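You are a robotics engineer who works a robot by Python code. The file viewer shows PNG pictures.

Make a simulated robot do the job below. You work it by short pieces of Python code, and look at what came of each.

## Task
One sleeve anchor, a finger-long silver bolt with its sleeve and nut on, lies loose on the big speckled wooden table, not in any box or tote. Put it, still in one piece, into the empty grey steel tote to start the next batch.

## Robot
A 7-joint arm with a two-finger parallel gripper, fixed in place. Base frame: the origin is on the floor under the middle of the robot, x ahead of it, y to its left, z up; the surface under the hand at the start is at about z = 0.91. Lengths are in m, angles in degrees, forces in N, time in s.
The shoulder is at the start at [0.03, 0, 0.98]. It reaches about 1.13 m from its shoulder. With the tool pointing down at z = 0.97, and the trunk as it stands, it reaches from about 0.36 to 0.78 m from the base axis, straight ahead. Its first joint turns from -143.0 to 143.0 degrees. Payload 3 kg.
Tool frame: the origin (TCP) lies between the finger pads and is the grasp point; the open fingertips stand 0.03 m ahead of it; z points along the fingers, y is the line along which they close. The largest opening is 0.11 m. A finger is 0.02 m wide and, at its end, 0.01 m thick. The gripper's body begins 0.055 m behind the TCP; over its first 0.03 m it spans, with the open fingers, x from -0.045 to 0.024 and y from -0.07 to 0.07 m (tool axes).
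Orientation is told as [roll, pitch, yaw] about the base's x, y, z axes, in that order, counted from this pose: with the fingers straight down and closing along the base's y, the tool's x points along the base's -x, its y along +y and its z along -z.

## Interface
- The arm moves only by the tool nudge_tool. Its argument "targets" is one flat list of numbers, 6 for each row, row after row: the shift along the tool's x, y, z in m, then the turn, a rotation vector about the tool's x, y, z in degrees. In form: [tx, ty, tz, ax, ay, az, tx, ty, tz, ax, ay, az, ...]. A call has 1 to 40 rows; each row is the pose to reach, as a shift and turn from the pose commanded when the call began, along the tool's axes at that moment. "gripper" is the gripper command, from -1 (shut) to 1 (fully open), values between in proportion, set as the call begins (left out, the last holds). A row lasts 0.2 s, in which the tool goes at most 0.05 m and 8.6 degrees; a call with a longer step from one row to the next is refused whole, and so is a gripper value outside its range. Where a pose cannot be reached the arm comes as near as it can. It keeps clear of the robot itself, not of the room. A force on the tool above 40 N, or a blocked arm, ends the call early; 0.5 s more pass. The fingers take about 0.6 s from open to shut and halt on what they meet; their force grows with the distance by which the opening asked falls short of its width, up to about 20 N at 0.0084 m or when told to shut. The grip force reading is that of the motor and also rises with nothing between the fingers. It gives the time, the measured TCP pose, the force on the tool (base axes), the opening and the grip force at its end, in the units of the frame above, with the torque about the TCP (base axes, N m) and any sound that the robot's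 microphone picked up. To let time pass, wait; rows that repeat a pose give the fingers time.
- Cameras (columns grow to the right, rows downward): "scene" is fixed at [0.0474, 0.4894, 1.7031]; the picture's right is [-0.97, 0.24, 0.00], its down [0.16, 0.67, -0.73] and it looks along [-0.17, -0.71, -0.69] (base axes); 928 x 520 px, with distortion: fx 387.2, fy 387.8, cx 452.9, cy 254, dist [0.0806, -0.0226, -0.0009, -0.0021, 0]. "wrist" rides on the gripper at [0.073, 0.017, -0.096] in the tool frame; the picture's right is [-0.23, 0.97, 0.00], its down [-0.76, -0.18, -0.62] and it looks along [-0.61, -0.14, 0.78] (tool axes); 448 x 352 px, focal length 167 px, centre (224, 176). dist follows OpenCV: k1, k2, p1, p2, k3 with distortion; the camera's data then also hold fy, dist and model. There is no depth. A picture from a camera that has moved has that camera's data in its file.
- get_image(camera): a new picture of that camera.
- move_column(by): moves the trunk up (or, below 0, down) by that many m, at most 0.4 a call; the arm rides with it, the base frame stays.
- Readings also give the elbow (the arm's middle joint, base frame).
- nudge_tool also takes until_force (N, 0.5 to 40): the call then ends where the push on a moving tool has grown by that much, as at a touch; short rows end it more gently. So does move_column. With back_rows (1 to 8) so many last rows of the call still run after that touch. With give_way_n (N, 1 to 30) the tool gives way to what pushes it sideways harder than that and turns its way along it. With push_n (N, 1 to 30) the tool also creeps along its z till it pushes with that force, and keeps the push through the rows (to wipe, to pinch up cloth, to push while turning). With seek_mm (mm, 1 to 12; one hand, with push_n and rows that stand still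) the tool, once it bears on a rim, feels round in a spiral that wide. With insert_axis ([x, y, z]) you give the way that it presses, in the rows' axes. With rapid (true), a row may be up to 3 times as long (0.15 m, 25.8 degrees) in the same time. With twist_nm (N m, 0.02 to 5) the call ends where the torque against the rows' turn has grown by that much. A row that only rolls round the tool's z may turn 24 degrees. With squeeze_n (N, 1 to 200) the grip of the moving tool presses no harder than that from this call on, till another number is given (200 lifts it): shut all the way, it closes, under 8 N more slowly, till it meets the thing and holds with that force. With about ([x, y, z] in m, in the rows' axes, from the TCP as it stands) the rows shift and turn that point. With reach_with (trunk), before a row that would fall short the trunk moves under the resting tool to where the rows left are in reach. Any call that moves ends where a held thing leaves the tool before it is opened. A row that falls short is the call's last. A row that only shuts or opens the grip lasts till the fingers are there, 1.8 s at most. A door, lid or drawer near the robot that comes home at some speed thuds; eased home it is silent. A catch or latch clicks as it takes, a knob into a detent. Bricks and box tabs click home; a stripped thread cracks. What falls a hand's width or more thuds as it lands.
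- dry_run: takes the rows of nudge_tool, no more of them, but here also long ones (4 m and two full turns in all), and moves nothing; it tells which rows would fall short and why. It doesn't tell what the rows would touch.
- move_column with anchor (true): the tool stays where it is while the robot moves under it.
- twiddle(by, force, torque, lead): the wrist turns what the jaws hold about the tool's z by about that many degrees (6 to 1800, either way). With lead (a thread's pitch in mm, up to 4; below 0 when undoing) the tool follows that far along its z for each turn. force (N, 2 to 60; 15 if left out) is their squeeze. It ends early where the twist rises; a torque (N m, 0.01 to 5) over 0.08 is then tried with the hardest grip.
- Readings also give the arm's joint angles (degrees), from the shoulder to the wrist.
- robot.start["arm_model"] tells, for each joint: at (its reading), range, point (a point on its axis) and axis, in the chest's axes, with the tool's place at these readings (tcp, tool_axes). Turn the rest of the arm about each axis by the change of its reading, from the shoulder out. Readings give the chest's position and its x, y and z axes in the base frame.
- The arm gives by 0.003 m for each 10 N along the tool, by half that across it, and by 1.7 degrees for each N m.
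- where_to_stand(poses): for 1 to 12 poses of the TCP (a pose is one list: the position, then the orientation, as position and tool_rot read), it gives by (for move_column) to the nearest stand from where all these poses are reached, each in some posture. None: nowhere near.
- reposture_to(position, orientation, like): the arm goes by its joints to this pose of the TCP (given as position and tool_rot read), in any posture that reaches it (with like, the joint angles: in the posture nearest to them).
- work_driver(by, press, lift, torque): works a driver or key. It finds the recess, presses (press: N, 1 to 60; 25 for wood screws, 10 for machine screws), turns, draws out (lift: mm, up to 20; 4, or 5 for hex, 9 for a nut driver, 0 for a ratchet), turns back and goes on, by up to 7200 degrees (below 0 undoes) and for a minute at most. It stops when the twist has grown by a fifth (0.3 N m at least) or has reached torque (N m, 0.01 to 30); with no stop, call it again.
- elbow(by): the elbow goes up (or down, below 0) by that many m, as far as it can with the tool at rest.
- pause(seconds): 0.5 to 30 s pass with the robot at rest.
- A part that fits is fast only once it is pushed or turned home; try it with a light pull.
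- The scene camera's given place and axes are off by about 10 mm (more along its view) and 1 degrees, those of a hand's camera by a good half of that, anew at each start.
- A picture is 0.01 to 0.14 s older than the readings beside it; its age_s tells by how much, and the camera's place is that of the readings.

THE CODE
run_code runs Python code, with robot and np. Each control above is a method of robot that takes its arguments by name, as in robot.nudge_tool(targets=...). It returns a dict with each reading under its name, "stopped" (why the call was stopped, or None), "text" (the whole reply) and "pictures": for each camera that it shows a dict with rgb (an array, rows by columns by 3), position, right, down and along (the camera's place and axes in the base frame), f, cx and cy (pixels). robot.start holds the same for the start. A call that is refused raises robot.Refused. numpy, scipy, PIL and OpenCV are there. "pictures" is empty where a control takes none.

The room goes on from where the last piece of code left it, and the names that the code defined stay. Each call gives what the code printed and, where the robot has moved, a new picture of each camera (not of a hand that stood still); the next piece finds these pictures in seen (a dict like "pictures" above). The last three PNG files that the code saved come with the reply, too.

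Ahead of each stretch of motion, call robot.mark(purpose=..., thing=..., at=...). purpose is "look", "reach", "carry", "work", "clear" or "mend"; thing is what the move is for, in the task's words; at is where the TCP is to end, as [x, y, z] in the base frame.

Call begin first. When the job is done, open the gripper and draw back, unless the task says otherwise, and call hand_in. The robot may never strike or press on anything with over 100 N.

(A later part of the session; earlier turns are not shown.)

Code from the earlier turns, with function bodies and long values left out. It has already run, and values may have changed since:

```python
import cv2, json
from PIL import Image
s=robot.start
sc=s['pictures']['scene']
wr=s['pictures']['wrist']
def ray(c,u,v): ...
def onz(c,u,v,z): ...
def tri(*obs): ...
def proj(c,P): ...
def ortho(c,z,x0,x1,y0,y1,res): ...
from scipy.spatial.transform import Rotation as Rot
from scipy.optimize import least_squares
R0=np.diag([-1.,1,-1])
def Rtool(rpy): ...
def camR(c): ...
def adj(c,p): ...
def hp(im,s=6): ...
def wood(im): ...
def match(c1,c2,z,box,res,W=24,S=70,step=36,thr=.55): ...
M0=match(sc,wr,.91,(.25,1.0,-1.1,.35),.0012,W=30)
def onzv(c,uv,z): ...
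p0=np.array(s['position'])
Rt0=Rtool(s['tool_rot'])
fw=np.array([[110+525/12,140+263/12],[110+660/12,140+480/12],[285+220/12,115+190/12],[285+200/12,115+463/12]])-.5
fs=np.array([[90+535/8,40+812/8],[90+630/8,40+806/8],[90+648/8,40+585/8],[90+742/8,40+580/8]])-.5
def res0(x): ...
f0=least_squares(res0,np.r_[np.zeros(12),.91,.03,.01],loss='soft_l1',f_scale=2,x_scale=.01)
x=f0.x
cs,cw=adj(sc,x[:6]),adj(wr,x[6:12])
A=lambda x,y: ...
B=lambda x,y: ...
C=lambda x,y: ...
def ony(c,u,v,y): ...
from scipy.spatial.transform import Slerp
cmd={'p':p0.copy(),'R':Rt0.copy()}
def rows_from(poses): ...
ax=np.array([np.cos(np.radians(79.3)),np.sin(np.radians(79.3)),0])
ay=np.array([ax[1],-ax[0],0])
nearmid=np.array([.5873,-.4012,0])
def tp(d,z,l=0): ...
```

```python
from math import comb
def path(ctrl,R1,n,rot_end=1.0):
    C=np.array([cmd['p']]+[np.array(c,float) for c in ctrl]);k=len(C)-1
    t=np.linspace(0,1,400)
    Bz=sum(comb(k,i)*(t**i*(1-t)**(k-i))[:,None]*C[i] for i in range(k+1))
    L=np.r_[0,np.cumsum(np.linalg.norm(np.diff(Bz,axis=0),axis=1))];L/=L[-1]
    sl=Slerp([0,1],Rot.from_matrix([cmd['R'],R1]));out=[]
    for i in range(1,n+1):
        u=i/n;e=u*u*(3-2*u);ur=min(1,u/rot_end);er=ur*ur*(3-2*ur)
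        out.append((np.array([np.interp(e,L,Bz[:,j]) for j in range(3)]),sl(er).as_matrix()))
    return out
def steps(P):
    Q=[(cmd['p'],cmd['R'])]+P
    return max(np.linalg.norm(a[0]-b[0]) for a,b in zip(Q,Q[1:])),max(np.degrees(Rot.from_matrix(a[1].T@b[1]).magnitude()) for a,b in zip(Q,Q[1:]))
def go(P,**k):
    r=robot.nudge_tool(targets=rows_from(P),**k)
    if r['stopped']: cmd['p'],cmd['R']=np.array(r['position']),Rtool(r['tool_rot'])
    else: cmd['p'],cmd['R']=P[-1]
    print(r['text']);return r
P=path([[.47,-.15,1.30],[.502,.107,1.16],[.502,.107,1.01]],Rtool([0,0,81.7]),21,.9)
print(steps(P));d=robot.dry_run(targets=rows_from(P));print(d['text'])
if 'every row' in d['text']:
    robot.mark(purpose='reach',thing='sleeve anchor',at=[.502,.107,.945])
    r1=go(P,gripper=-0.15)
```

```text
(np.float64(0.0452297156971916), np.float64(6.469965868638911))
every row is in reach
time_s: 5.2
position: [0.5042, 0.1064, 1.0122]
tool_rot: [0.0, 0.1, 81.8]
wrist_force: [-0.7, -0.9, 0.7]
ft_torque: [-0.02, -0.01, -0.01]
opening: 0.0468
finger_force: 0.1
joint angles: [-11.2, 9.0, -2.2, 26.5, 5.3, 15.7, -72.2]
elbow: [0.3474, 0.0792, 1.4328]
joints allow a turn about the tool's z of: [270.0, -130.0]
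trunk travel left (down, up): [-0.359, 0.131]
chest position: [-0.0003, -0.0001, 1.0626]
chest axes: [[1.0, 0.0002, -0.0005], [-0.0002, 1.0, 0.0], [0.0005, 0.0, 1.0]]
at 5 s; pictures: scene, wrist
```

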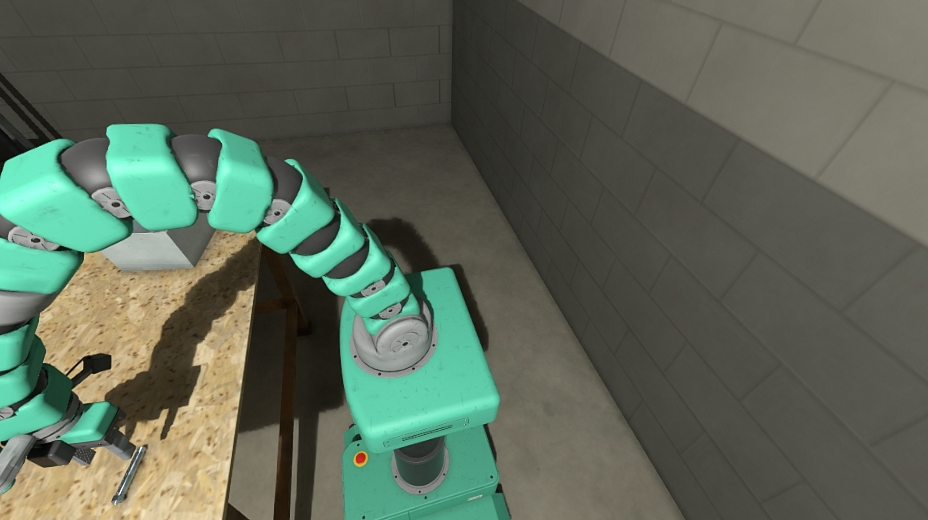

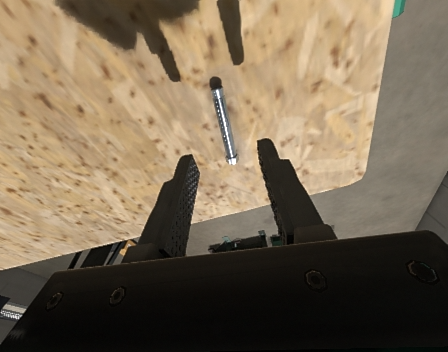

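```python
sc1,wr1=seen['scene'],seen['wrist']
print({k:v for k,v in wr1.items() if k!='rgb'})
Image.fromarray(wr1['rgb'][65:185,170:290]).resize((1080,1080),Image.BICUBIC).save('a.png')
Image.fromarray(sc1['rgb'][330:520,0:190]).resize((1140,1140),Image.BICUBIC).save('b.png')
cw1=adj(wr1,x[6:12])
M1=match(cs,cw1,.9145,(.34,.8,-.15,.25),.001,W=20,S=20,step=20)
M2=match(cw,cw1,.9145,(.34,.8,-.15,.25),.001,W=24,S=20,step=20)
print(len(M1),len(M2))
def res1(x):
    cs,cw,cw1=adj(sc,x[:6]),adj(wr,x[6:12]),adj(wr1,x[6:12]);z=x[12]
    return np.r_[res0(x),(proj(cs,onzv(cw1,M1[:,2:4],z))-M1[:,:2]).ravel()/.5,(proj(cw,onzv(cw1,M2[:,2:4],z))-M2[:,:2]).ravel()/.5]
f1=least_squares(res1,x,loss='soft_l1',f_scale=2,x_scale=.01);x1=f1.x
print(x1,np.median(abs(f1.fun)),res0(x1)[-31:])
cs,cw,cw1=adj(sc,x1[:6]),adj(wr,x1[6:12]),adj(wr1,x1[6:12])
Image.fromarray(ortho(cw1,x1[12]+.007,.46,.54,.03,.18,.000125)).save('c.png')
```

```text
{'position': array([0.4758, 0.0364, 1.1071]), 'right': array([-0.9319,  0.3627, -0.0015]), 'down': array([0.2833, 0.7304, 0.6216]), 'along': array([ 0.2265,  0.5789, -0.7833]), 'f': 167.3, 'cx': 224.0, 'cy': 176.0, 'age_s': 0.022}
60 78
[ 0.0039  0.0083  0.0097 -0.0102  0.026  -0.0018 -0.0003 -0.0064  0.0145
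 -0.0117 -0.003  -0.003   0.9101  0.0278  0.0094] 0.13938382304849029 [ 0.663  -0.6087  0.1327 -0.4956 -0.2635 -0.2871 -0.0061  0.7898  0.2066
 -1.0915  0.1872 -1.2838  0.6286  0.2709 -1.3226  0.2804  0.3853  0.8256
  0.4827 -0.5809  1.4839 -0.1031 -0.0446 -1.0603  1.2067 -1.1699 -0.3033
 -0.2951  0.0251 -0.7407 -0.3007]
at 5 s; pictures: a.png, b.png, c.png
```

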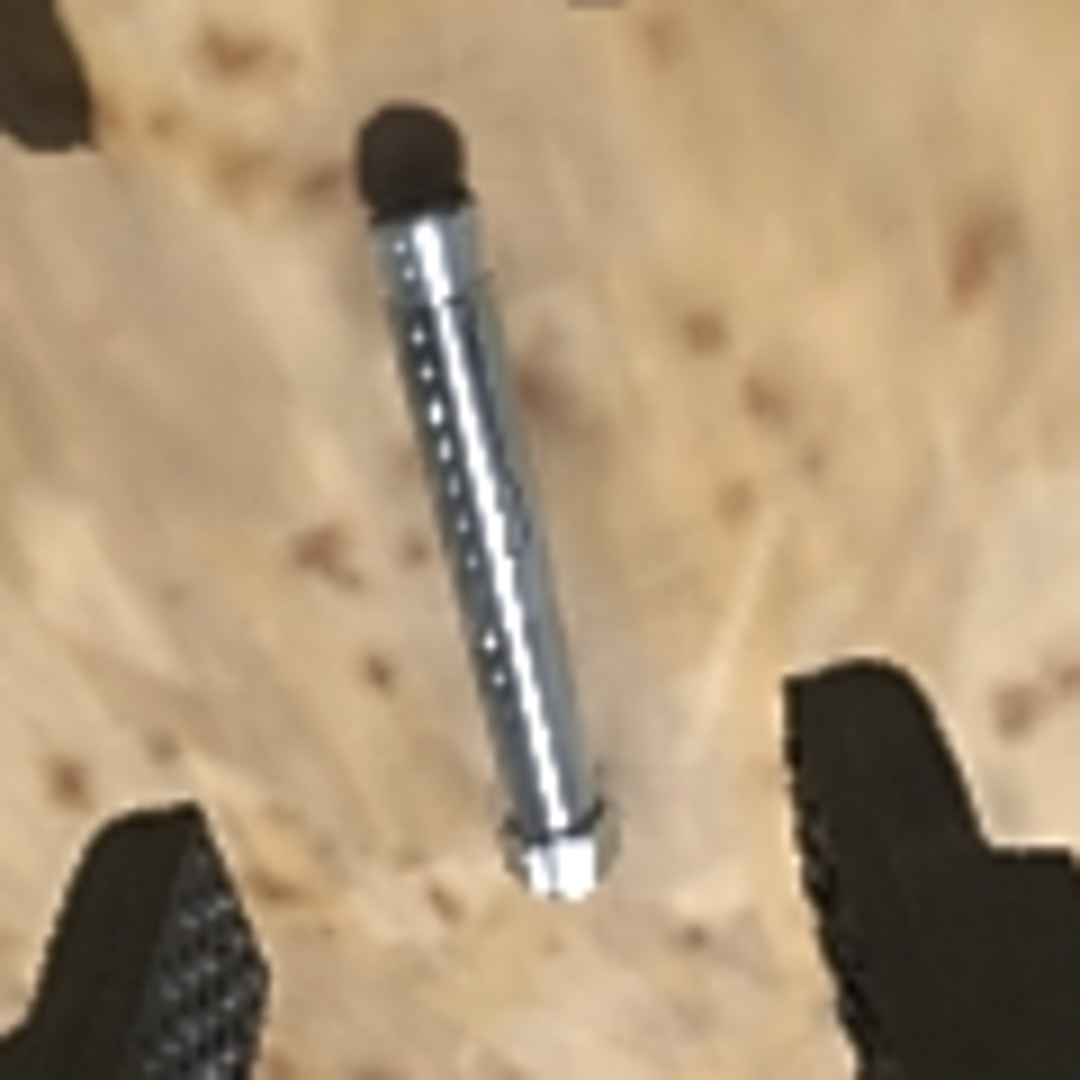

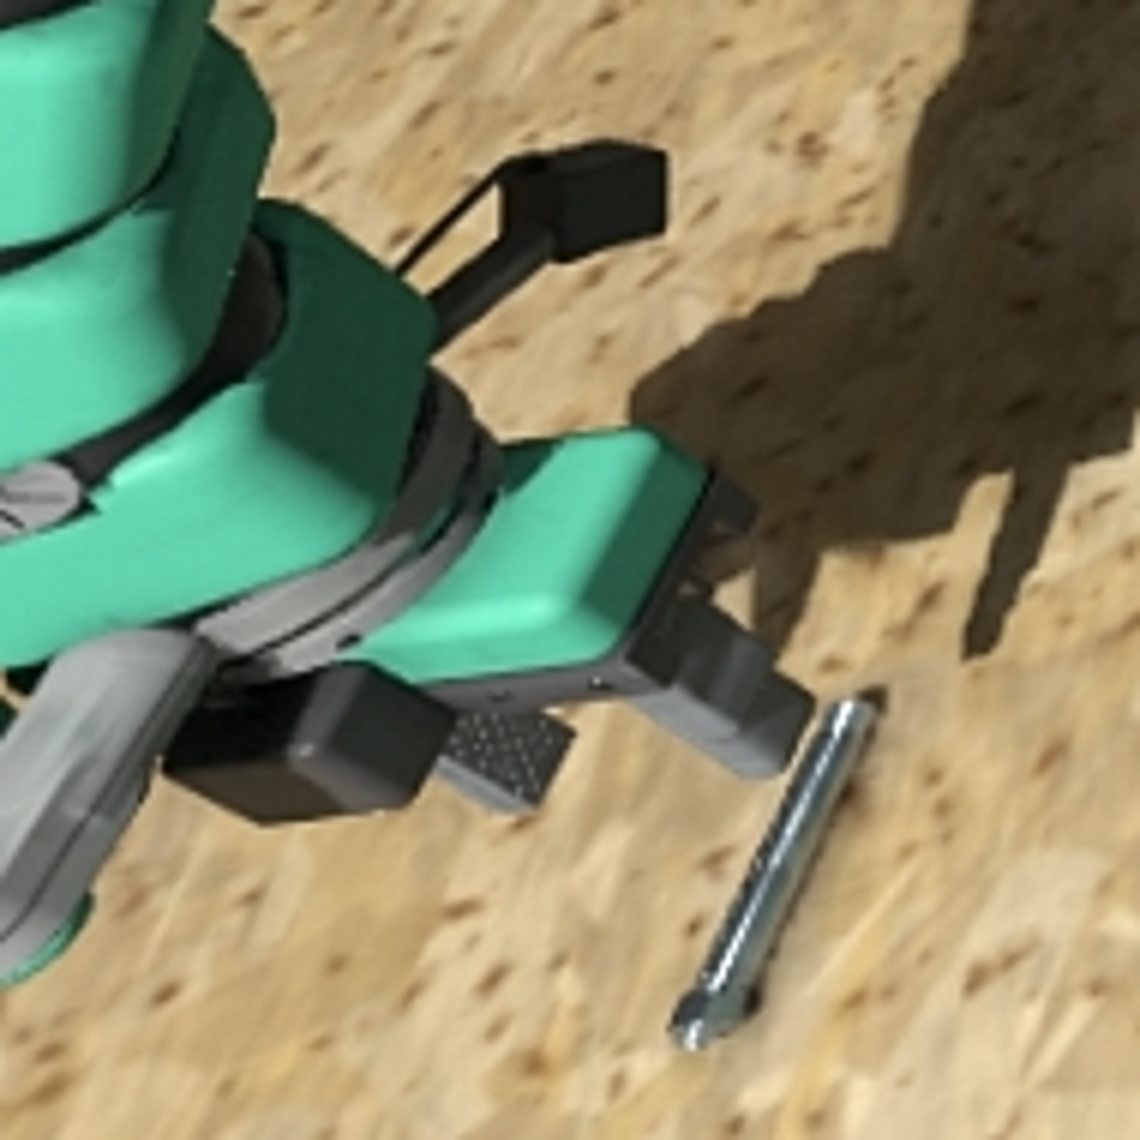

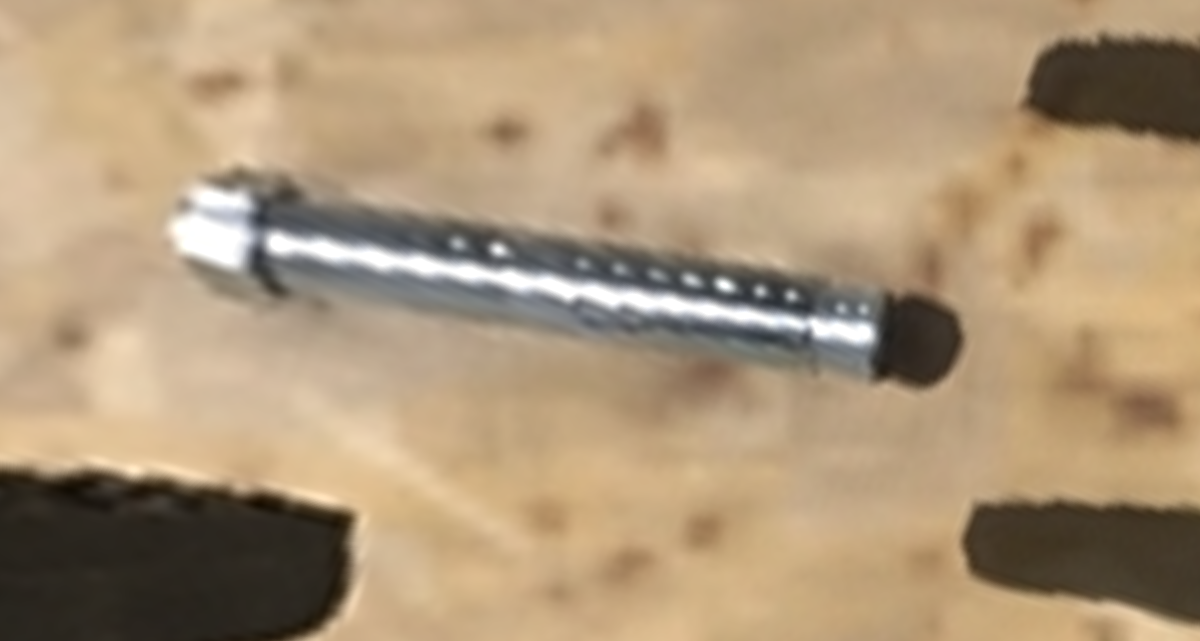

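```python
P=path([[.5045,.1145,.975],[.5045,.1145,.9412]],Rtool([0,0,81.0]),7,.7)
print(steps(P))
robot.mark(purpose='reach',thing='sleeve anchor',at=[.5045,.1145,.9412])
r2=go(P)
```

```text
(np.float64(0.014767994695158205), np.float64(0.21122151484500098))
time_s: 7.7
position: [0.5057, 0.1146, 0.941]
tool_rot: [0.0, 0.2, 80.8]
wrist_force: [-0.9, 0.0, 0.5]
ft_torque: [-0.02, 0.0, 0.0]
opening: 0.0468
finger_force: 0.0
joint angles: [-12.3, 11.4, -2.1, 27.3, 5.6, 12.2, -70.7]
elbow: [0.3842, 0.0937, 1.3837]
joints allow a turn about the tool's z of: [270.0, -130.0]
trunk travel left (down, up): [-0.359, 0.131]
chest position: [-0.0003, -0.0001, 1.0625]
chest axes: [[1.0, 0.0001, -0.0005], [-0.0001, 1.0, 0.0], [0.0005, 0.0, 1.0]]
at 8 s; pictures: scene, wrist
```

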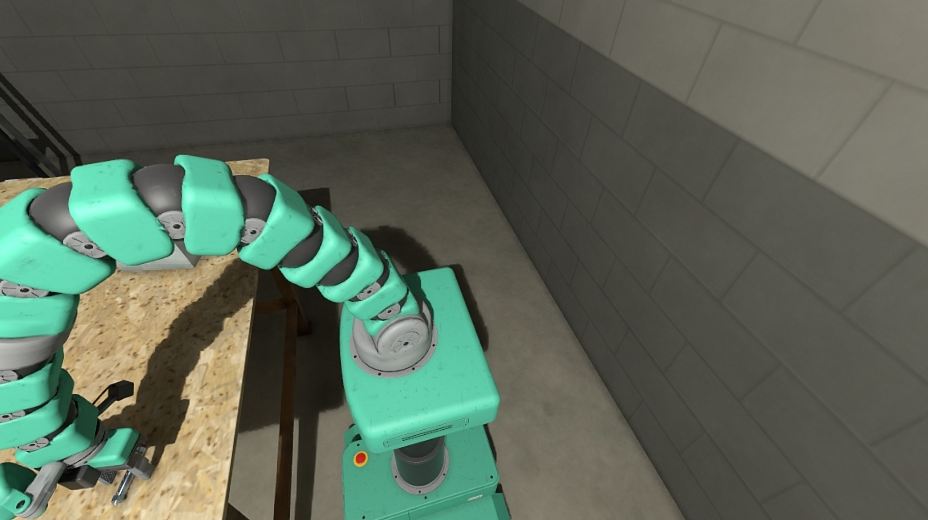

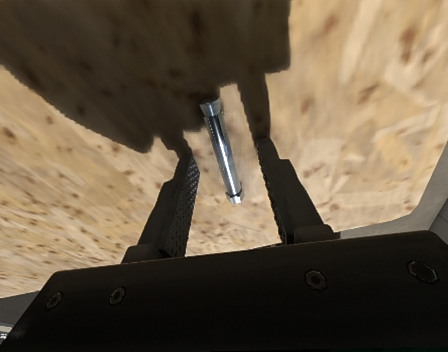

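```python
r3=go([(cmd['p'],cmd['R'])],gripper=-1)
```

```text
time_s: 8.6
position: [0.5052, 0.1141, 0.9409]
tool_rot: [0.1, 0.2, 80.8]
wrist_force: [1.5, 0.0, 0.5]
mean force: [-0.61, 0.03, -0.02]
ft_torque: [0.01, 0.02, -0.04]
opening: 0.0116
finger_force: 19.9
joint angles: [-12.2, 11.4, -2.0, 27.3, 5.5, 12.2, -70.7]
elbow: [0.3836, 0.0931, 1.3868]
joints allow a turn about the tool's z of: [270.0, -130.0]
trunk travel left (down, up): [-0.359, 0.131]
chest position: [-0.0002, -0.0001, 1.0625]
chest axes: [[1.0, 0.0001, -0.0006], [-0.0001, 1.0, 0.0], [0.0006, 0.0, 1.0]]
at 9 s; pictures: scene, wrist
```

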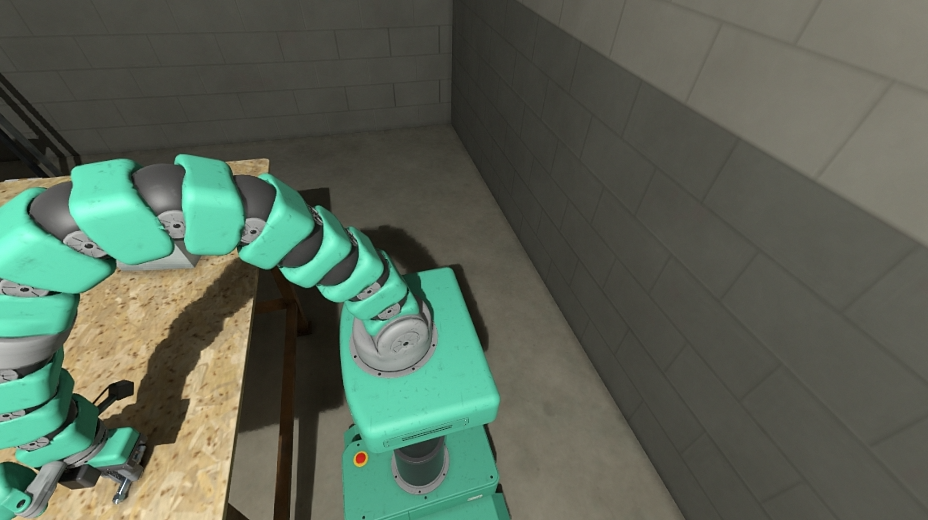

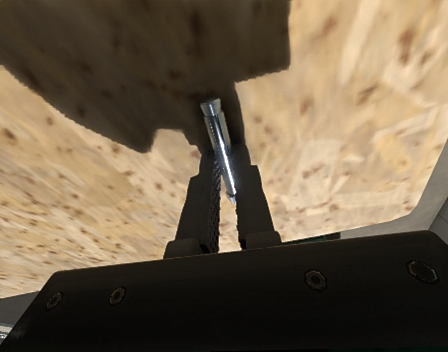

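```python
sc3,wr3=seen['scene'],seen['wrist']
Image.fromarray(sc3['rgb'][360:520,0:170]).resize((1190,1120),Image.BICUBIC).save('a.png')
robot.mark(purpose='carry',thing='sleeve anchor',at=[.563,-.525,.945])
r4=robot.move_column(by=0.11);print(r4['text'])
cmd['p']=cmd['p']+np.array([0,0,.11])
B=lambda x,y:(cw,x/3-.5,y/3-.5)
C=lambda x,y:(cs,60+x/6-.5,140+y/6-.5)
for n,a,b in [('rim near +y',C(640,555),B(698,428)),('rim far +y',C(138,568),B(700,578)),('rim near -y',C(908,158),B(343,441)),('bot near +y',C(808,765),B(677,367)),('bot near -y',C(1003,410),B(425,380))]:
    print(n,tri(a,b))
print('rim far -y',onz(*C(512,161),1.051),'bot far +y',onz(*C(372,783),.91))
```

```text
time_s: 10.5
position: [0.5044, 0.1145, 1.051]
tool_rot: [0.1, 0.3, 80.8]
wrist_force: [0.4, 0.4, -0.2]
ft_torque: [-0.01, 0.03, -0.03]
opening: 0.0116
finger_force: 19.5
joint angles: [-11.9, 11.4, -2.7, 27.3, 7.3, 12.2, -71.8]
elbow: [0.3809, 0.0941, 1.4939]
trunk travel left (down, up): [-0.469, 0.021]
chest position: [0.001, -0.0007, 1.174]
chest axes: [[1.0, 0.0, -0.0006], [0.0, 1.0, 0.0], [0.0006, 0.0, 1.0]]
rim near +y (array([ 0.505 , -0.3856,  1.0504]), [np.float64(0.0007114769669975071), np.float64(0.0007114769669976105)])
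rim far +y (array([ 0.6756, -0.4175,  1.0498]), [np.float64(0.0007740679946488615), np.float64(0.0007740679946489563)])
rim near -y (array([ 0.4505, -0.6726,  1.0533]), [np.float64(0.0005987588250532692), np.float64(0.0005987588250532091)])
bot near +y (array([ 0.5039, -0.4026,  0.9135]), [np.float64(0.0006202926400540131), np.float64(0.0006202926400540897)])
bot near -y (array([ 0.4604, -0.6656,  0.9085]), [np.float64(0.0006101709517108124), np.float64(0.0006101709517106125)])
rim far -y [ 0.6227 -0.7073  1.051 ] bot far +y [ 0.6747 -0.4373  0.91  ]
at 10 s; pictures: scene, wrist, a.png
```

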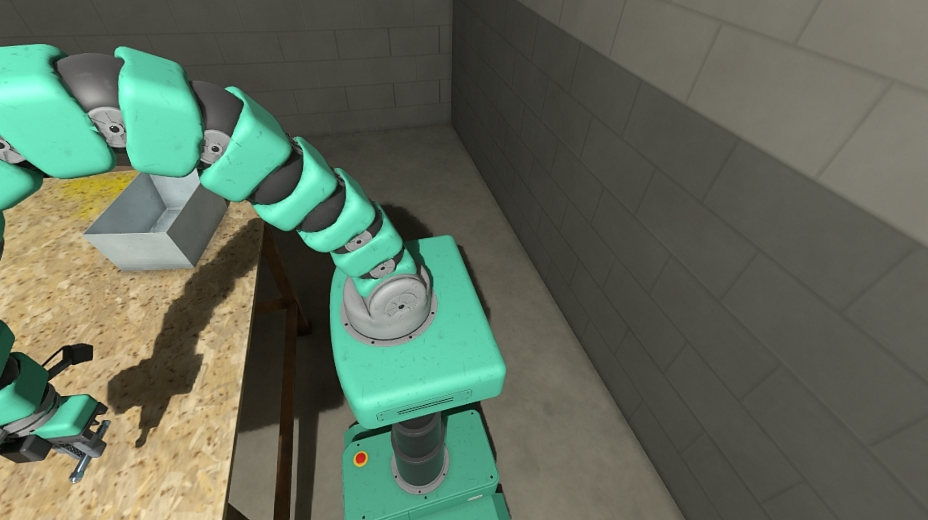

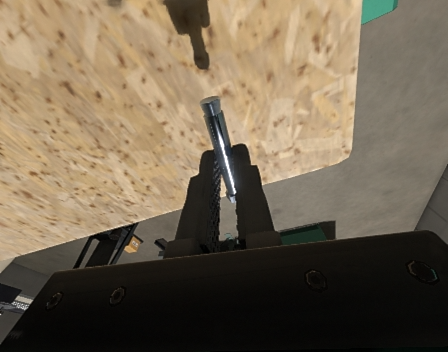

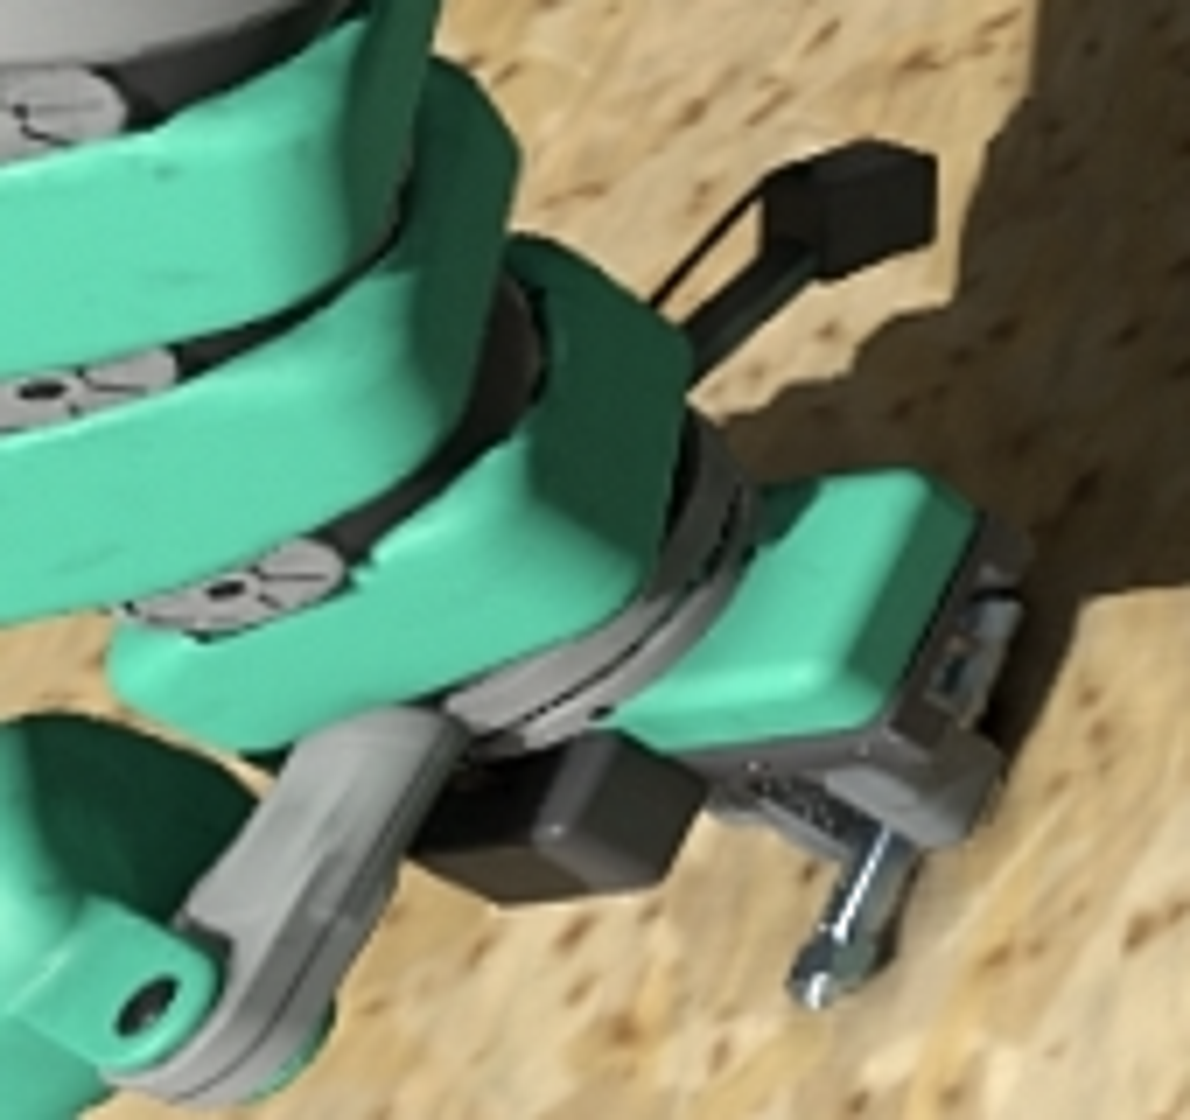

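```python
sc4,wr4=seen['scene'],seen['wrist']
def intool(c,r):
    R=Rtool(r['tool_rot']);d=dict(c);d['position']=R.T@(np.array(c['position'])-np.array(r['position']))
    for k in('right','down','along'): d[k]=R.T@np.array(c[k])
    return d
t0=intool(cs,s);t3=intool(adj(sc3,x1[:6]),r3);t4=intool(adj(sc4,x1[:6]),r4)
S0=lambda u,v:(t0,30+u/6-.5,v/6-.5);S3=lambda u,v:(t3,u/7-.5,360+v/7-.5)
print('hinge top',tri(S0(140,148),S3(148,1010)))
print('hinge bot',tri(S0(190,268),S3(310,1060)))
print('lump top',tri(S0(250,65),S3(0,770)))
print('lump bot',tri(S0(420,318),S3(255,800)))
print('cam',tri(S0(905,338),S3(935,215)))
for y in(0,-.02,-.04,-.06,-.08,-.10,-.12): print(y,ony(*S0(420,320),y),ony(*S0(300,285),y),ony(*S0(193,110),y))
for z in(-.07,-.09,-.11,-.13,-.15): print(z,onz(*S3(255,800),z),onz(*S3(60,712),z),onz(*S3(0,720),z))
Image.fromarray(sc['rgb'][0:70,35:135]).point(lambda v:int(255*(v/255)**0.7)).resize((1200,840),Image.BICUBIC).save('a.png')
Image.fromarray(sc4['rgb'][310:500,0:220]).resize((1320,1140),Image.BICUBIC).save('b.png')
```

```text
hinge top (array([-0.0842, -0.0005, -0.1449]), [np.float64(0.0009601249704143965), np.float64(0.0009601249704142848)])
hinge bot (array([-0.0858,  0.0097, -0.1182]), [np.float64(0.00033335186527295616), np.float64(0.0003333518652729686)])
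lump top (array([-0.0542, -0.0263, -0.1642]), [np.float64(0.009594477344023977), np.float64(0.009594477344024003)])
lump bot (array([-0.0446, -0.0245, -0.1058]), [np.float64(0.014087542225455234), np.float64(0.014087542225455399)])
cam (array([ 0.0822,  0.0337, -0.1054]), [np.float64(0.0026626165580643205), np.float64(0.0026626165580643205)])
0 [-0.0456  0.     -0.1014] [-0.0682  0.     -0.111 ] [-0.0683  0.     -0.1527]
-0.02 [-0.0544 -0.02   -0.0957] [-0.0775 -0.02   -0.1054] [-0.0777 -0.02   -0.1482]
-0.04 [-0.0632 -0.04   -0.0899] [-0.0869 -0.04   -0.0999] [-0.087  -0.04   -0.1436]
-0.06 [-0.072  -0.06   -0.0841] [-0.0962 -0.06   -0.0943] [-0.0963 -0.06   -0.139 ]
-0.08 [-0.0809 -0.08   -0.0784] [-0.1055 -0.08   -0.0888] [-0.1057 -0.08   -0.1344]
-0.1 [-0.0897 -0.1    -0.0726] [-0.1149 -0.1    -0.0832] [-0.115  -0.1    -0.1299]
-0.12 [-0.0985 -0.12   -0.0668] [-0.1242 -0.12   -0.0777] [-0.1244 -0.12   -0.1253]
-0.07 [-0.0178 -0.0697 -0.07  ] [ 0.0055 -0.1209 -0.07  ] [ 0.0051 -0.1322 -0.07  ]
-0.09 [-0.0259 -0.0524 -0.09  ] [-0.0033 -0.1022 -0.09  ] [-0.0036 -0.1131 -0.09  ]
-0.11 [-0.034  -0.0351 -0.11  ] [-0.0121 -0.0834 -0.11  ] [-0.0124 -0.094  -0.11  ]
-0.13 [-0.0421 -0.0178 -0.13  ] [-0.0209 -0.0646 -0.13  ] [-0.0212 -0.0749 -0.13  ]
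-0.15 [-0.0502 -0.0006 -0.15  ] [-0.0297 -0.0458 -0.15  ] [-0.03   -0.0558 -0.15  ]
at 10 s; pictures: a.png, b.png
```

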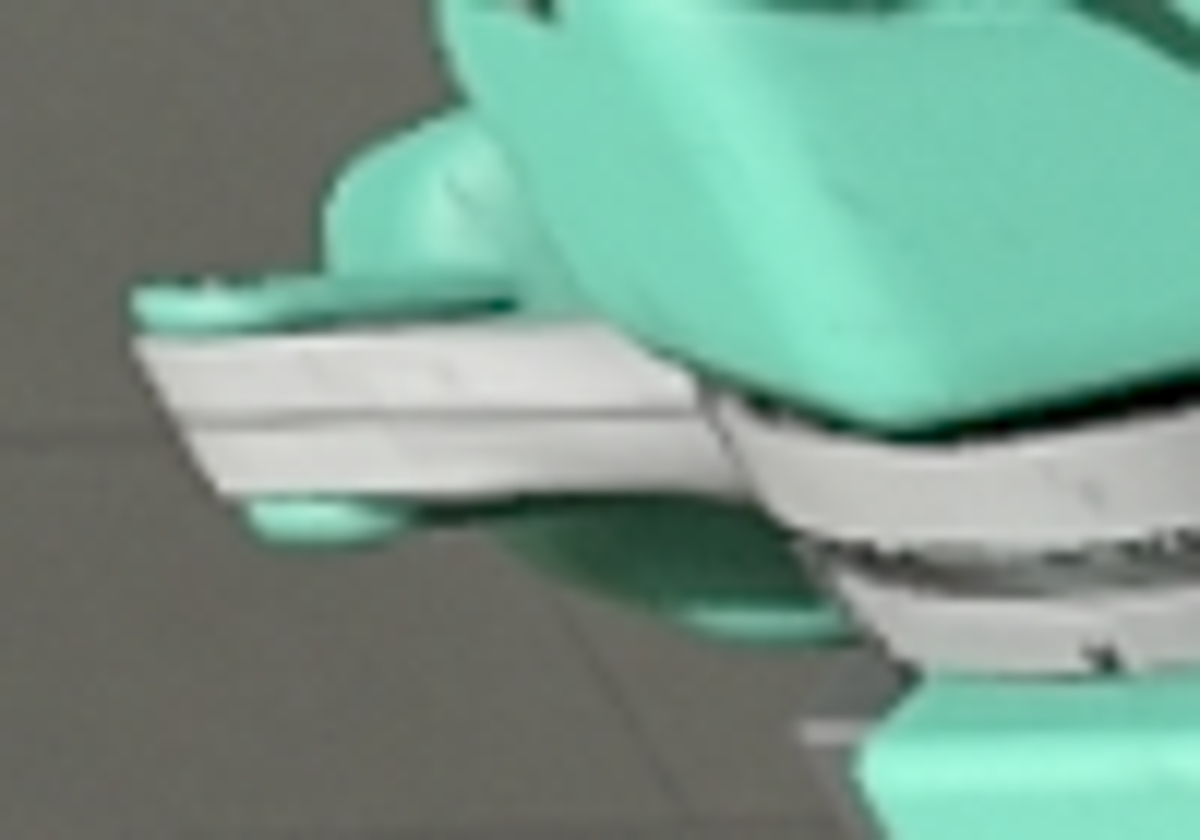

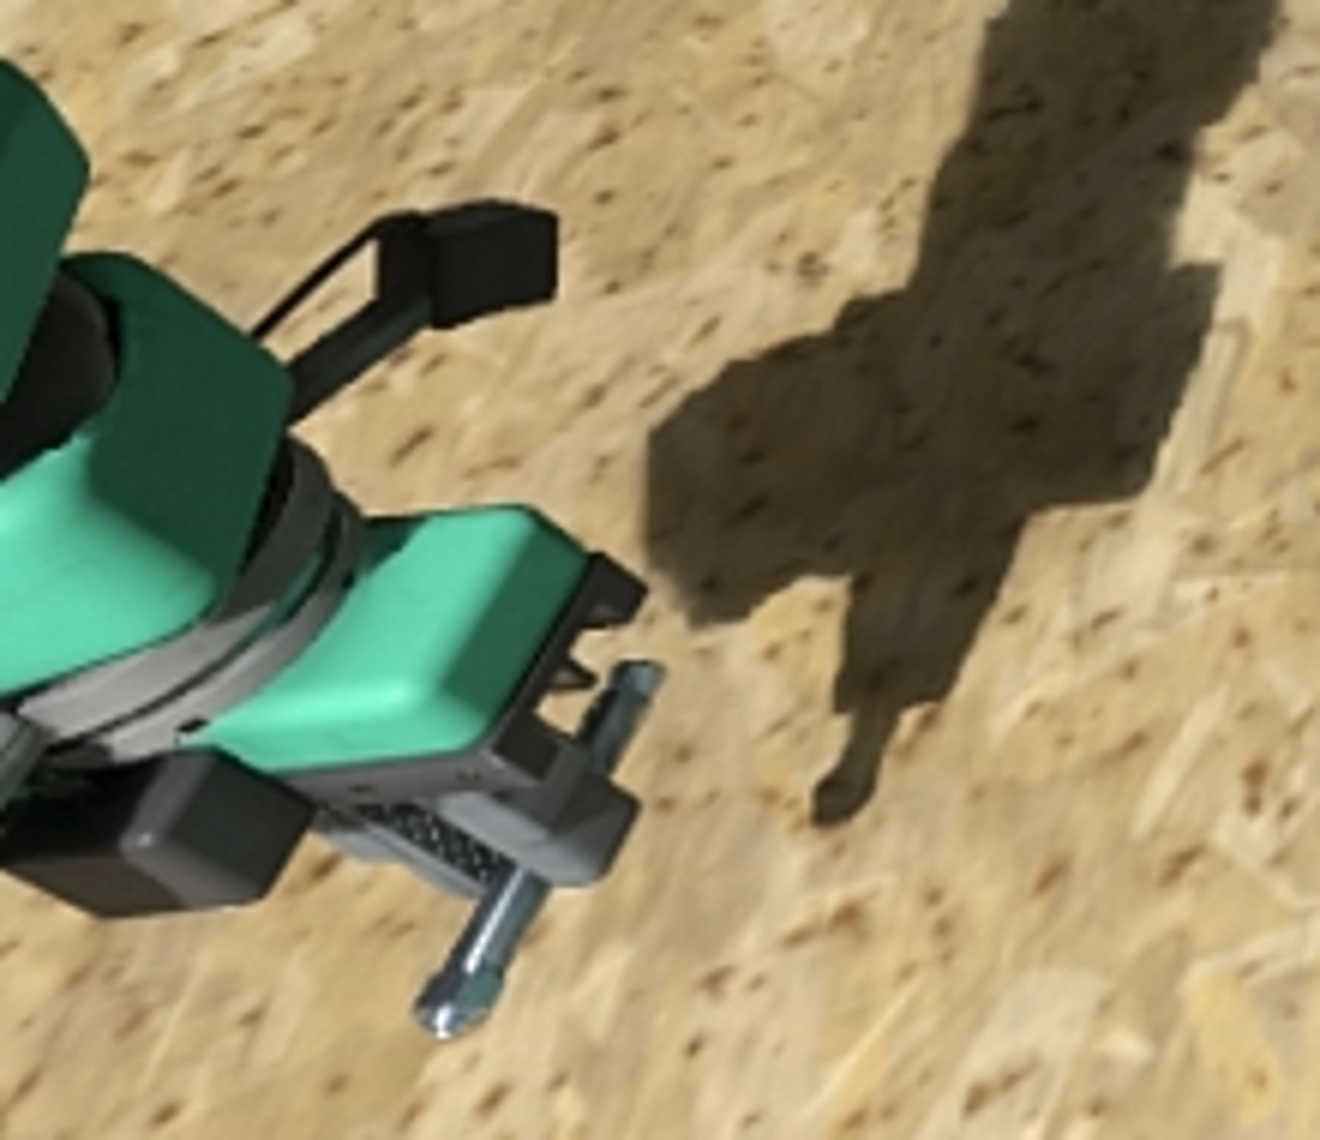

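```python
c4=adj(sc4,x1[:6]);R4=Rtool(r4['tool_rot']);p4=np.array(r4['position'])
S4=lambda u,v:(c4,u/6-.5,310+v/6-.5)
nut=p4+R4@np.array([-.040,0,.023]);sh=onz(*S4(838,800),.91)
Ld=(sh-nut)/np.linalg.norm(sh-nut);print('light',Ld)
# light from tote's shadow corner
sh2=onz(*C(1072,217),.91);L2=sh2-np.array([.4505,-.6726,1.052]);print(L2/np.linalg.norm(L2))
for uv in[(645,430),(645,550),(695,630),(730,365),(830,325),(810,575),(1150,490),(1220,265),(1030,515),(850,580)]:
    q=onz(*S4(*uv),.91)
    print(uv,[ (R4.T@(q+Ld*((p4[2]+h-.91)/Ld[2])-p4)).round(3) for h in(.06,.09,.13,.17)])
```

```text
light [-0.0172 -0.6396 -0.7686]
[-0.0162 -0.7791 -0.6267]
(645, 430) [array([ 0.026, -0.109, -0.06 ]), array([ 0.002, -0.106, -0.09 ]), array([-0.031, -0.101, -0.13 ]), array([-0.064, -0.097, -0.171])]
(645, 550) [array([-0.018, -0.087, -0.06 ]), array([-0.043, -0.084, -0.09 ]), array([-0.076, -0.079, -0.131]), array([-0.109, -0.075, -0.171])]
(695, 630) [array([-0.048, -0.058, -0.06 ]), array([-0.073, -0.055, -0.09 ]), array([-0.106, -0.051, -0.131]), array([-0.138, -0.046, -0.171])]
(730, 365) [array([ 0.049, -0.094, -0.06 ]), array([ 0.024, -0.091, -0.09 ]), array([-0.008, -0.087, -0.13 ]), array([-0.041, -0.082, -0.17 ])]
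(830, 325) [array([ 0.062, -0.069, -0.06 ]), array([ 0.037, -0.066, -0.09 ]), array([ 0.004, -0.061, -0.13 ]), array([-0.028, -0.057, -0.17 ])]
(810, 575) [array([-0.033, -0.033, -0.06 ]), array([-0.058, -0.029, -0.09 ]), array([-0.091, -0.025, -0.131]), array([-0.123, -0.02 , -0.171])]
(1150, 490) [array([-0.015,  0.062, -0.06 ]), array([-0.039,  0.065, -0.09 ]), array([-0.072,  0.069, -0.13 ]), array([-0.105,  0.074, -0.17 ])]
(1220, 265) [array([ 0.073,  0.053, -0.06 ]), array([ 0.048,  0.056, -0.09 ]), array([ 0.015,  0.061, -0.13 ]), array([-0.018,  0.065, -0.17 ])]
(1030, 515) [array([-0.02 ,  0.027, -0.06 ]), array([-0.044,  0.03 , -0.09 ]), array([-0.077,  0.035, -0.13 ]), array([-0.11 ,  0.039, -0.171])]
(850, 580) [array([-0.036, -0.019, -0.06 ]), array([-0.061, -0.016, -0.09 ]), array([-0.094, -0.012, -0.131]), array([-0.127, -0.007, -0.171])]
at 10 s; pictures: none, as the robot has not moved
```

```python
T=np.array([.5615,-.535]);Rp=Rtool([0,0,112])
P=path([[.51,.03,1.15],[.55,-.40,1.16],[*T,1.11]],Rp,24,.9)
print(steps(P))
d=robot.dry_run(targets=rows_from(P+[(np.array([*T,z]),Rp) for z in(1.07,1.03,.99,.942)]));print(d['text'])
if 'every row' in d['text']:
    robot.mark(purpose='carry',thing='sleeve anchor',at=[float(T[0]),float(T[1]),.944])
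    r5=go(P)
```

```text
(np.float64(0.041914990080455065), np.float64(2.149578633846469))
every row is in reach
time_s: 15.7
position: [0.5626, -0.5352, 1.1118]
tool_rot: [0.0, 0.0, 111.8]
wrist_force: [0.2, -0.1, -1.9]
ft_torque: [-0.02, -0.02, 0.03]
opening: 0.0116
finger_force: 19.8
joint angles: [37.3, 27.2, 5.3, -1.7, -1.5, 35.0, -160.0]
elbow: [0.3999, -0.3558, 1.356]
joints allow a turn about the tool's z of: [330.0, -20.0]
trunk travel left (down, up): [-0.469, 0.021]
chest position: [0.0007, 0.0005, 1.1744]
chest axes: [[1.0, -0.0001, -0.0006], [0.0001, 1.0, 0.0001], [0.0006, -0.0001, 1.0]]
at 16 s; pictures: scene, wrist
```

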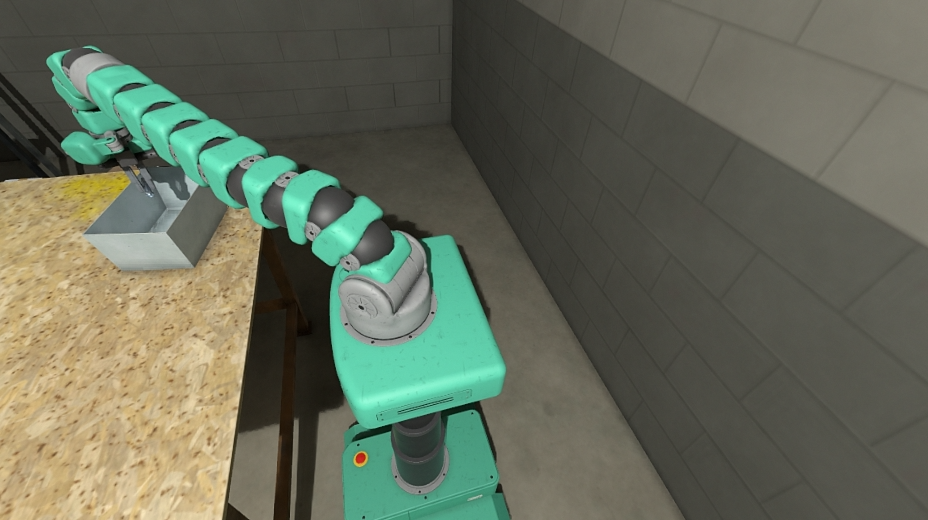

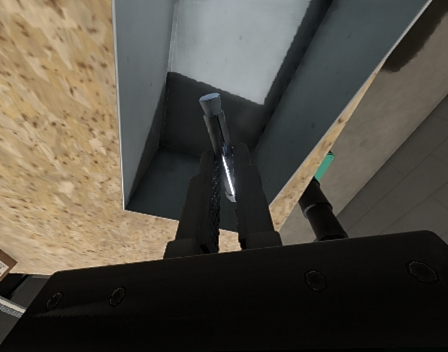

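```python
sc5,wr5=seen['scene'],seen['wrist']
c5,w5=adj(sc5,x1[:6]),adj(wr5,x1[6:12])
for uv in[(124,209),(113,5),(272,214),(432,5)]: print(onz(w5,*uv,1.051))
Image.fromarray(sc5['rgb'][100:220,50:190]).point(lambda v:int(255*(v/255)**0.7)).resize((1260,1080),Image.BICUBIC).save('a.png')
im=cv2.resize((255*(wr5['rgb']/255)**.6).astype('u1'),None,fx=3,fy=3,interpolation=cv2.INTER_CUBIC)
rim=np.array([[.505,-.3856,1.051],[.6756,-.4175,1.051],[.6227,-.7073,1.051],[.4505,-.6726,1.051]])
for a,b in zip(rim,np.roll(rim,-1,0)):
    for t in np.linspace(0,1,20):
        q=a+(b-a)*t
        if (q-w5['position'])@w5['along']>.03:
            u=(proj(w5,q)[0]+.5)*3;cv2.circle(im,(int(u[0]),int(u[1])),3,(255,0,0),-1)
Image.fromarray(im).save('b.png')
```

```text
[ 0.674  -0.4187  1.051 ]
[ 0.6392 -0.61    1.051 ]
[ 0.4839 -0.4387  1.051 ]
[ 0.4559 -0.6379  1.051 ]
at 16 s; pictures: a.png, b.png
```

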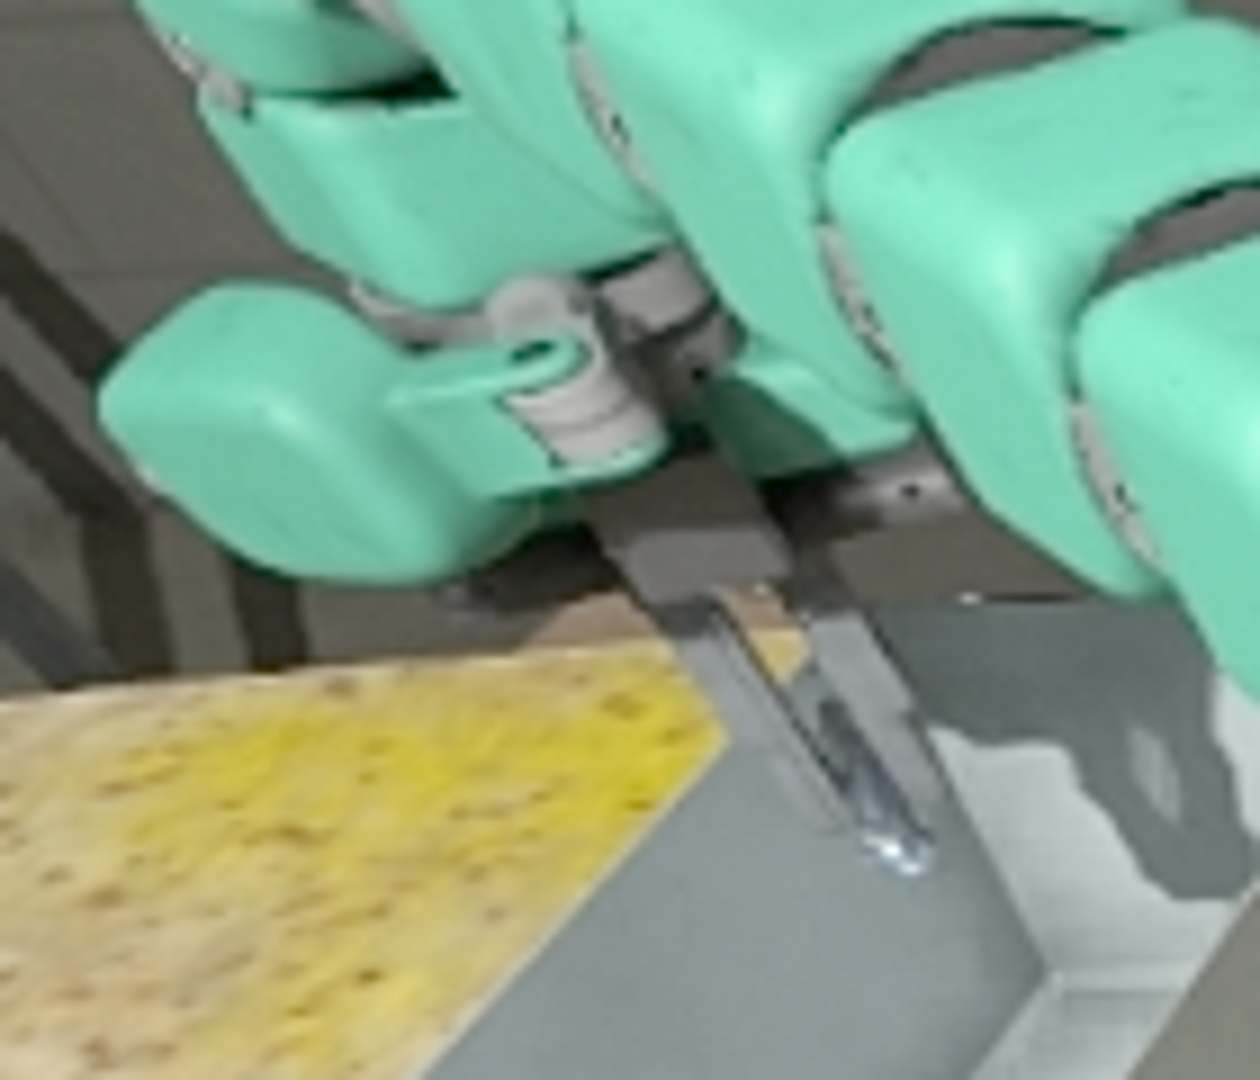

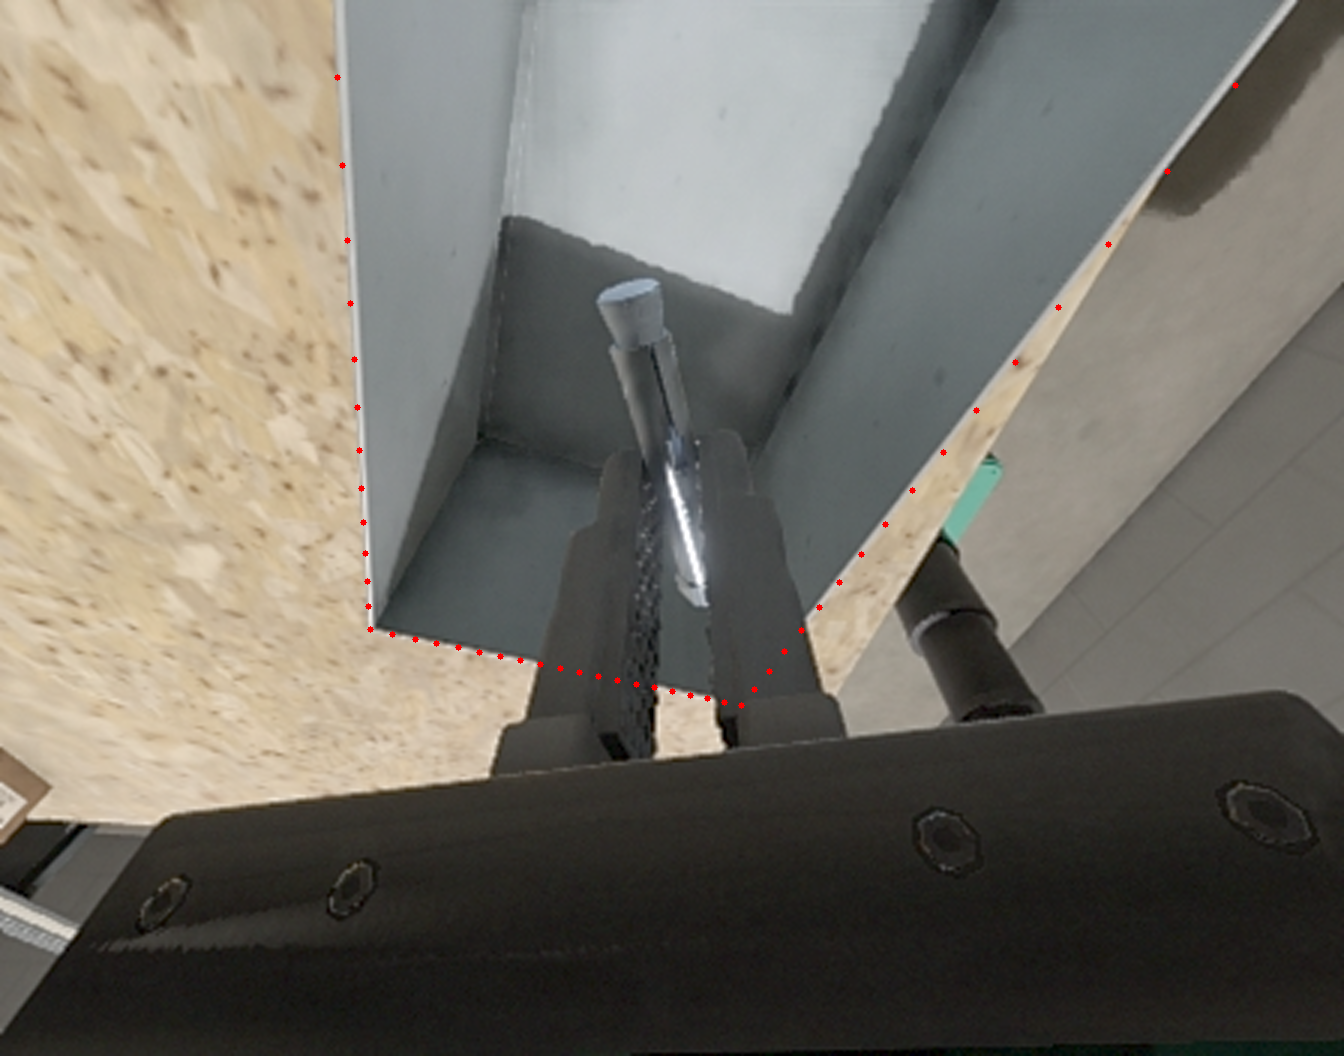

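```python
t5=intool(c5,r5);S5=lambda u,v:(t5,50+u/9-.5,100+v/9-.5)
ctr=rim.mean(0);R5=Rtool(r5['tool_rot']);p5=np.array(r5['position'])
def tote(q):
    b=p5+R5@q-ctr;return np.array([b@ax,b@ay,-q[2]]).round(3)
def onx(c,u,v,xx):
    o,d=ray(c,u,v); return o+d*(xx-o[0])/d[0]
print('hinge',tri(S0(140,148),S3(148,1010),S5(533,352)))
for uv in[(100,405),(150,490),(240,565),(400,585),(220,287)]:
    print(uv,[(onx(*S5(*uv),xx).round(3),tote(onx(*S5(*uv),xx))) for xx in(-.015,-.04,-.07,-.095)])
print('body',tote(onx(*S5(470,600),-.02)),tote(onx(*S5(950,490),-.02)))
print('floor',tri((w5,478/3,437/3),B(682,507)), onz(w5,478/3,437/3,.912),onz(w5,520/3,10/3,.912),onz(w5,995/3,3/3,.912))
```

```text
hinge (array([-0.0844, -0.0014, -0.1439]), [np.float64(0.0009355481750056631), np.float64(0.0013690144719428108), np.float64(0.0008440948906292814)])
(100, 405) [(array([-0.015, -0.087, -0.123]), array([0.069, 0.062, 0.123])), (array([-0.04 , -0.083, -0.133]), array([0.088, 0.045, 0.133])), (array([-0.07 , -0.078, -0.145]), array([0.111, 0.025, 0.145])), (array([-0.095, -0.073, -0.155]), array([0.13 , 0.008, 0.155]))]
(150, 490) [(array([-0.015, -0.089, -0.101]), array([0.071, 0.064, 0.101])), (array([-0.04 , -0.085, -0.112]), array([0.09 , 0.047, 0.112])), (array([-0.07 , -0.08 , -0.124]), array([0.112, 0.027, 0.124])), (array([-0.095, -0.076, -0.135]), array([0.131, 0.01 , 0.135]))]
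(240, 565) [(array([-0.015, -0.084, -0.079]), array([0.068, 0.06 , 0.079])), (array([-0.04, -0.08, -0.09]), array([0.087, 0.043, 0.09 ])), (array([-0.07 , -0.075, -0.103]), array([0.109, 0.023, 0.103])), (array([-0.095, -0.071, -0.114]), array([0.128, 0.006, 0.114]))]
(400, 585) [(array([-0.015, -0.06 , -0.066]), array([0.055, 0.039, 0.066])), (array([-0.04 , -0.056, -0.077]), array([0.074, 0.023, 0.077])), (array([-0.07 , -0.052, -0.091]), array([0.097, 0.003, 0.091])), (array([-0.095, -0.048, -0.102]), array([ 0.116, -0.013,  0.102]))]
(220, 287) [(array([-0.015, -0.054, -0.143]), array([0.052, 0.034, 0.143])), (array([-0.04 , -0.05 , -0.153]), array([0.071, 0.018, 0.153])), (array([-0.07 , -0.046, -0.165]), array([ 0.094, -0.002,  0.165])), (array([-0.095, -0.043, -0.174]), array([ 0.113, -0.018,  0.174]))]
body [0.053 0.028 0.06 ] [-0.002 -0.059  0.06 ]
floor (array([ 0.6705, -0.4365,  0.921 ]), [np.float64(0.004107142364544289), np.float64(0.004107142364544392)]) [ 0.6697 -0.4338  0.912 ] [ 0.6367 -0.6274  0.912 ] [ 0.456  -0.6569  0.912 ]
at 16 s; pictures: none, as the robot has not moved
```

```python
r6=go(path([[*T,.960]],Rp,10))
if not r6['stopped'] and np.linalg.norm(r6['wrist_force'])<4:
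    r7=go([(np.array([*T,z]),Rp) for z in np.arange(.957,.9395,-.002)],until_force=2.5)
```

```text
time_s: 18.1
position: [0.5616, -0.5377, 0.9621]
tool_rot: [-0.1, 0.0, 112.0]
wrist_force: [0.1, -0.4, -1.0]
ft_torque: [-0.02, 0.0, -0.02]
opening: 0.0116
finger_force: 19.9
joint angles: [41.8, 29.2, 2.5, 2.2, -0.1, 27.9, -158.6]
elbow: [0.4027, -0.3733, 1.2791]
joints allow a turn about the tool's z of: [330.0, -20.0]
trunk travel left (down, up): [-0.469, 0.021]
chest position: [0.0008, 0.0004, 1.1742]
chest axes: [[1.0, 0.0, -0.0007], [0.0, 1.0, 0.0002], [0.0007, -0.0002, 1.0]]
time_s: 20.4
position: [0.5606, -0.5355, 0.9466]
tool_rot: [-0.1, 0.0, 112.0]
wrist_force: [-0.4, -0.4, 0.7]
ft_torque: [-0.02, 0.01, -0.03]
opening: 0.0116
finger_force: 20.0
joint angles: [41.8, 29.5, 2.4, 2.3, 0.0, 27.3, -158.5]
elbow: [0.4052, -0.3708, 1.2669]
joints allow a turn about the tool's z of: [330.0, -20.0]
trunk travel left (down, up): [-0.469, 0.021]
chest position: [0.0008, 0.0005, 1.1742]
chest axes: [[1.0, 0.0, -0.0007], [0.0, 1.0, 0.0001], [0.0007, -0.0001, 1.0]]
stopped in row 9: the force on the tool changed by as much as was asked; the commanded pose now lies on the row's line, as far along as the tool got
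at 20 s; pictures: scene, wrist
```

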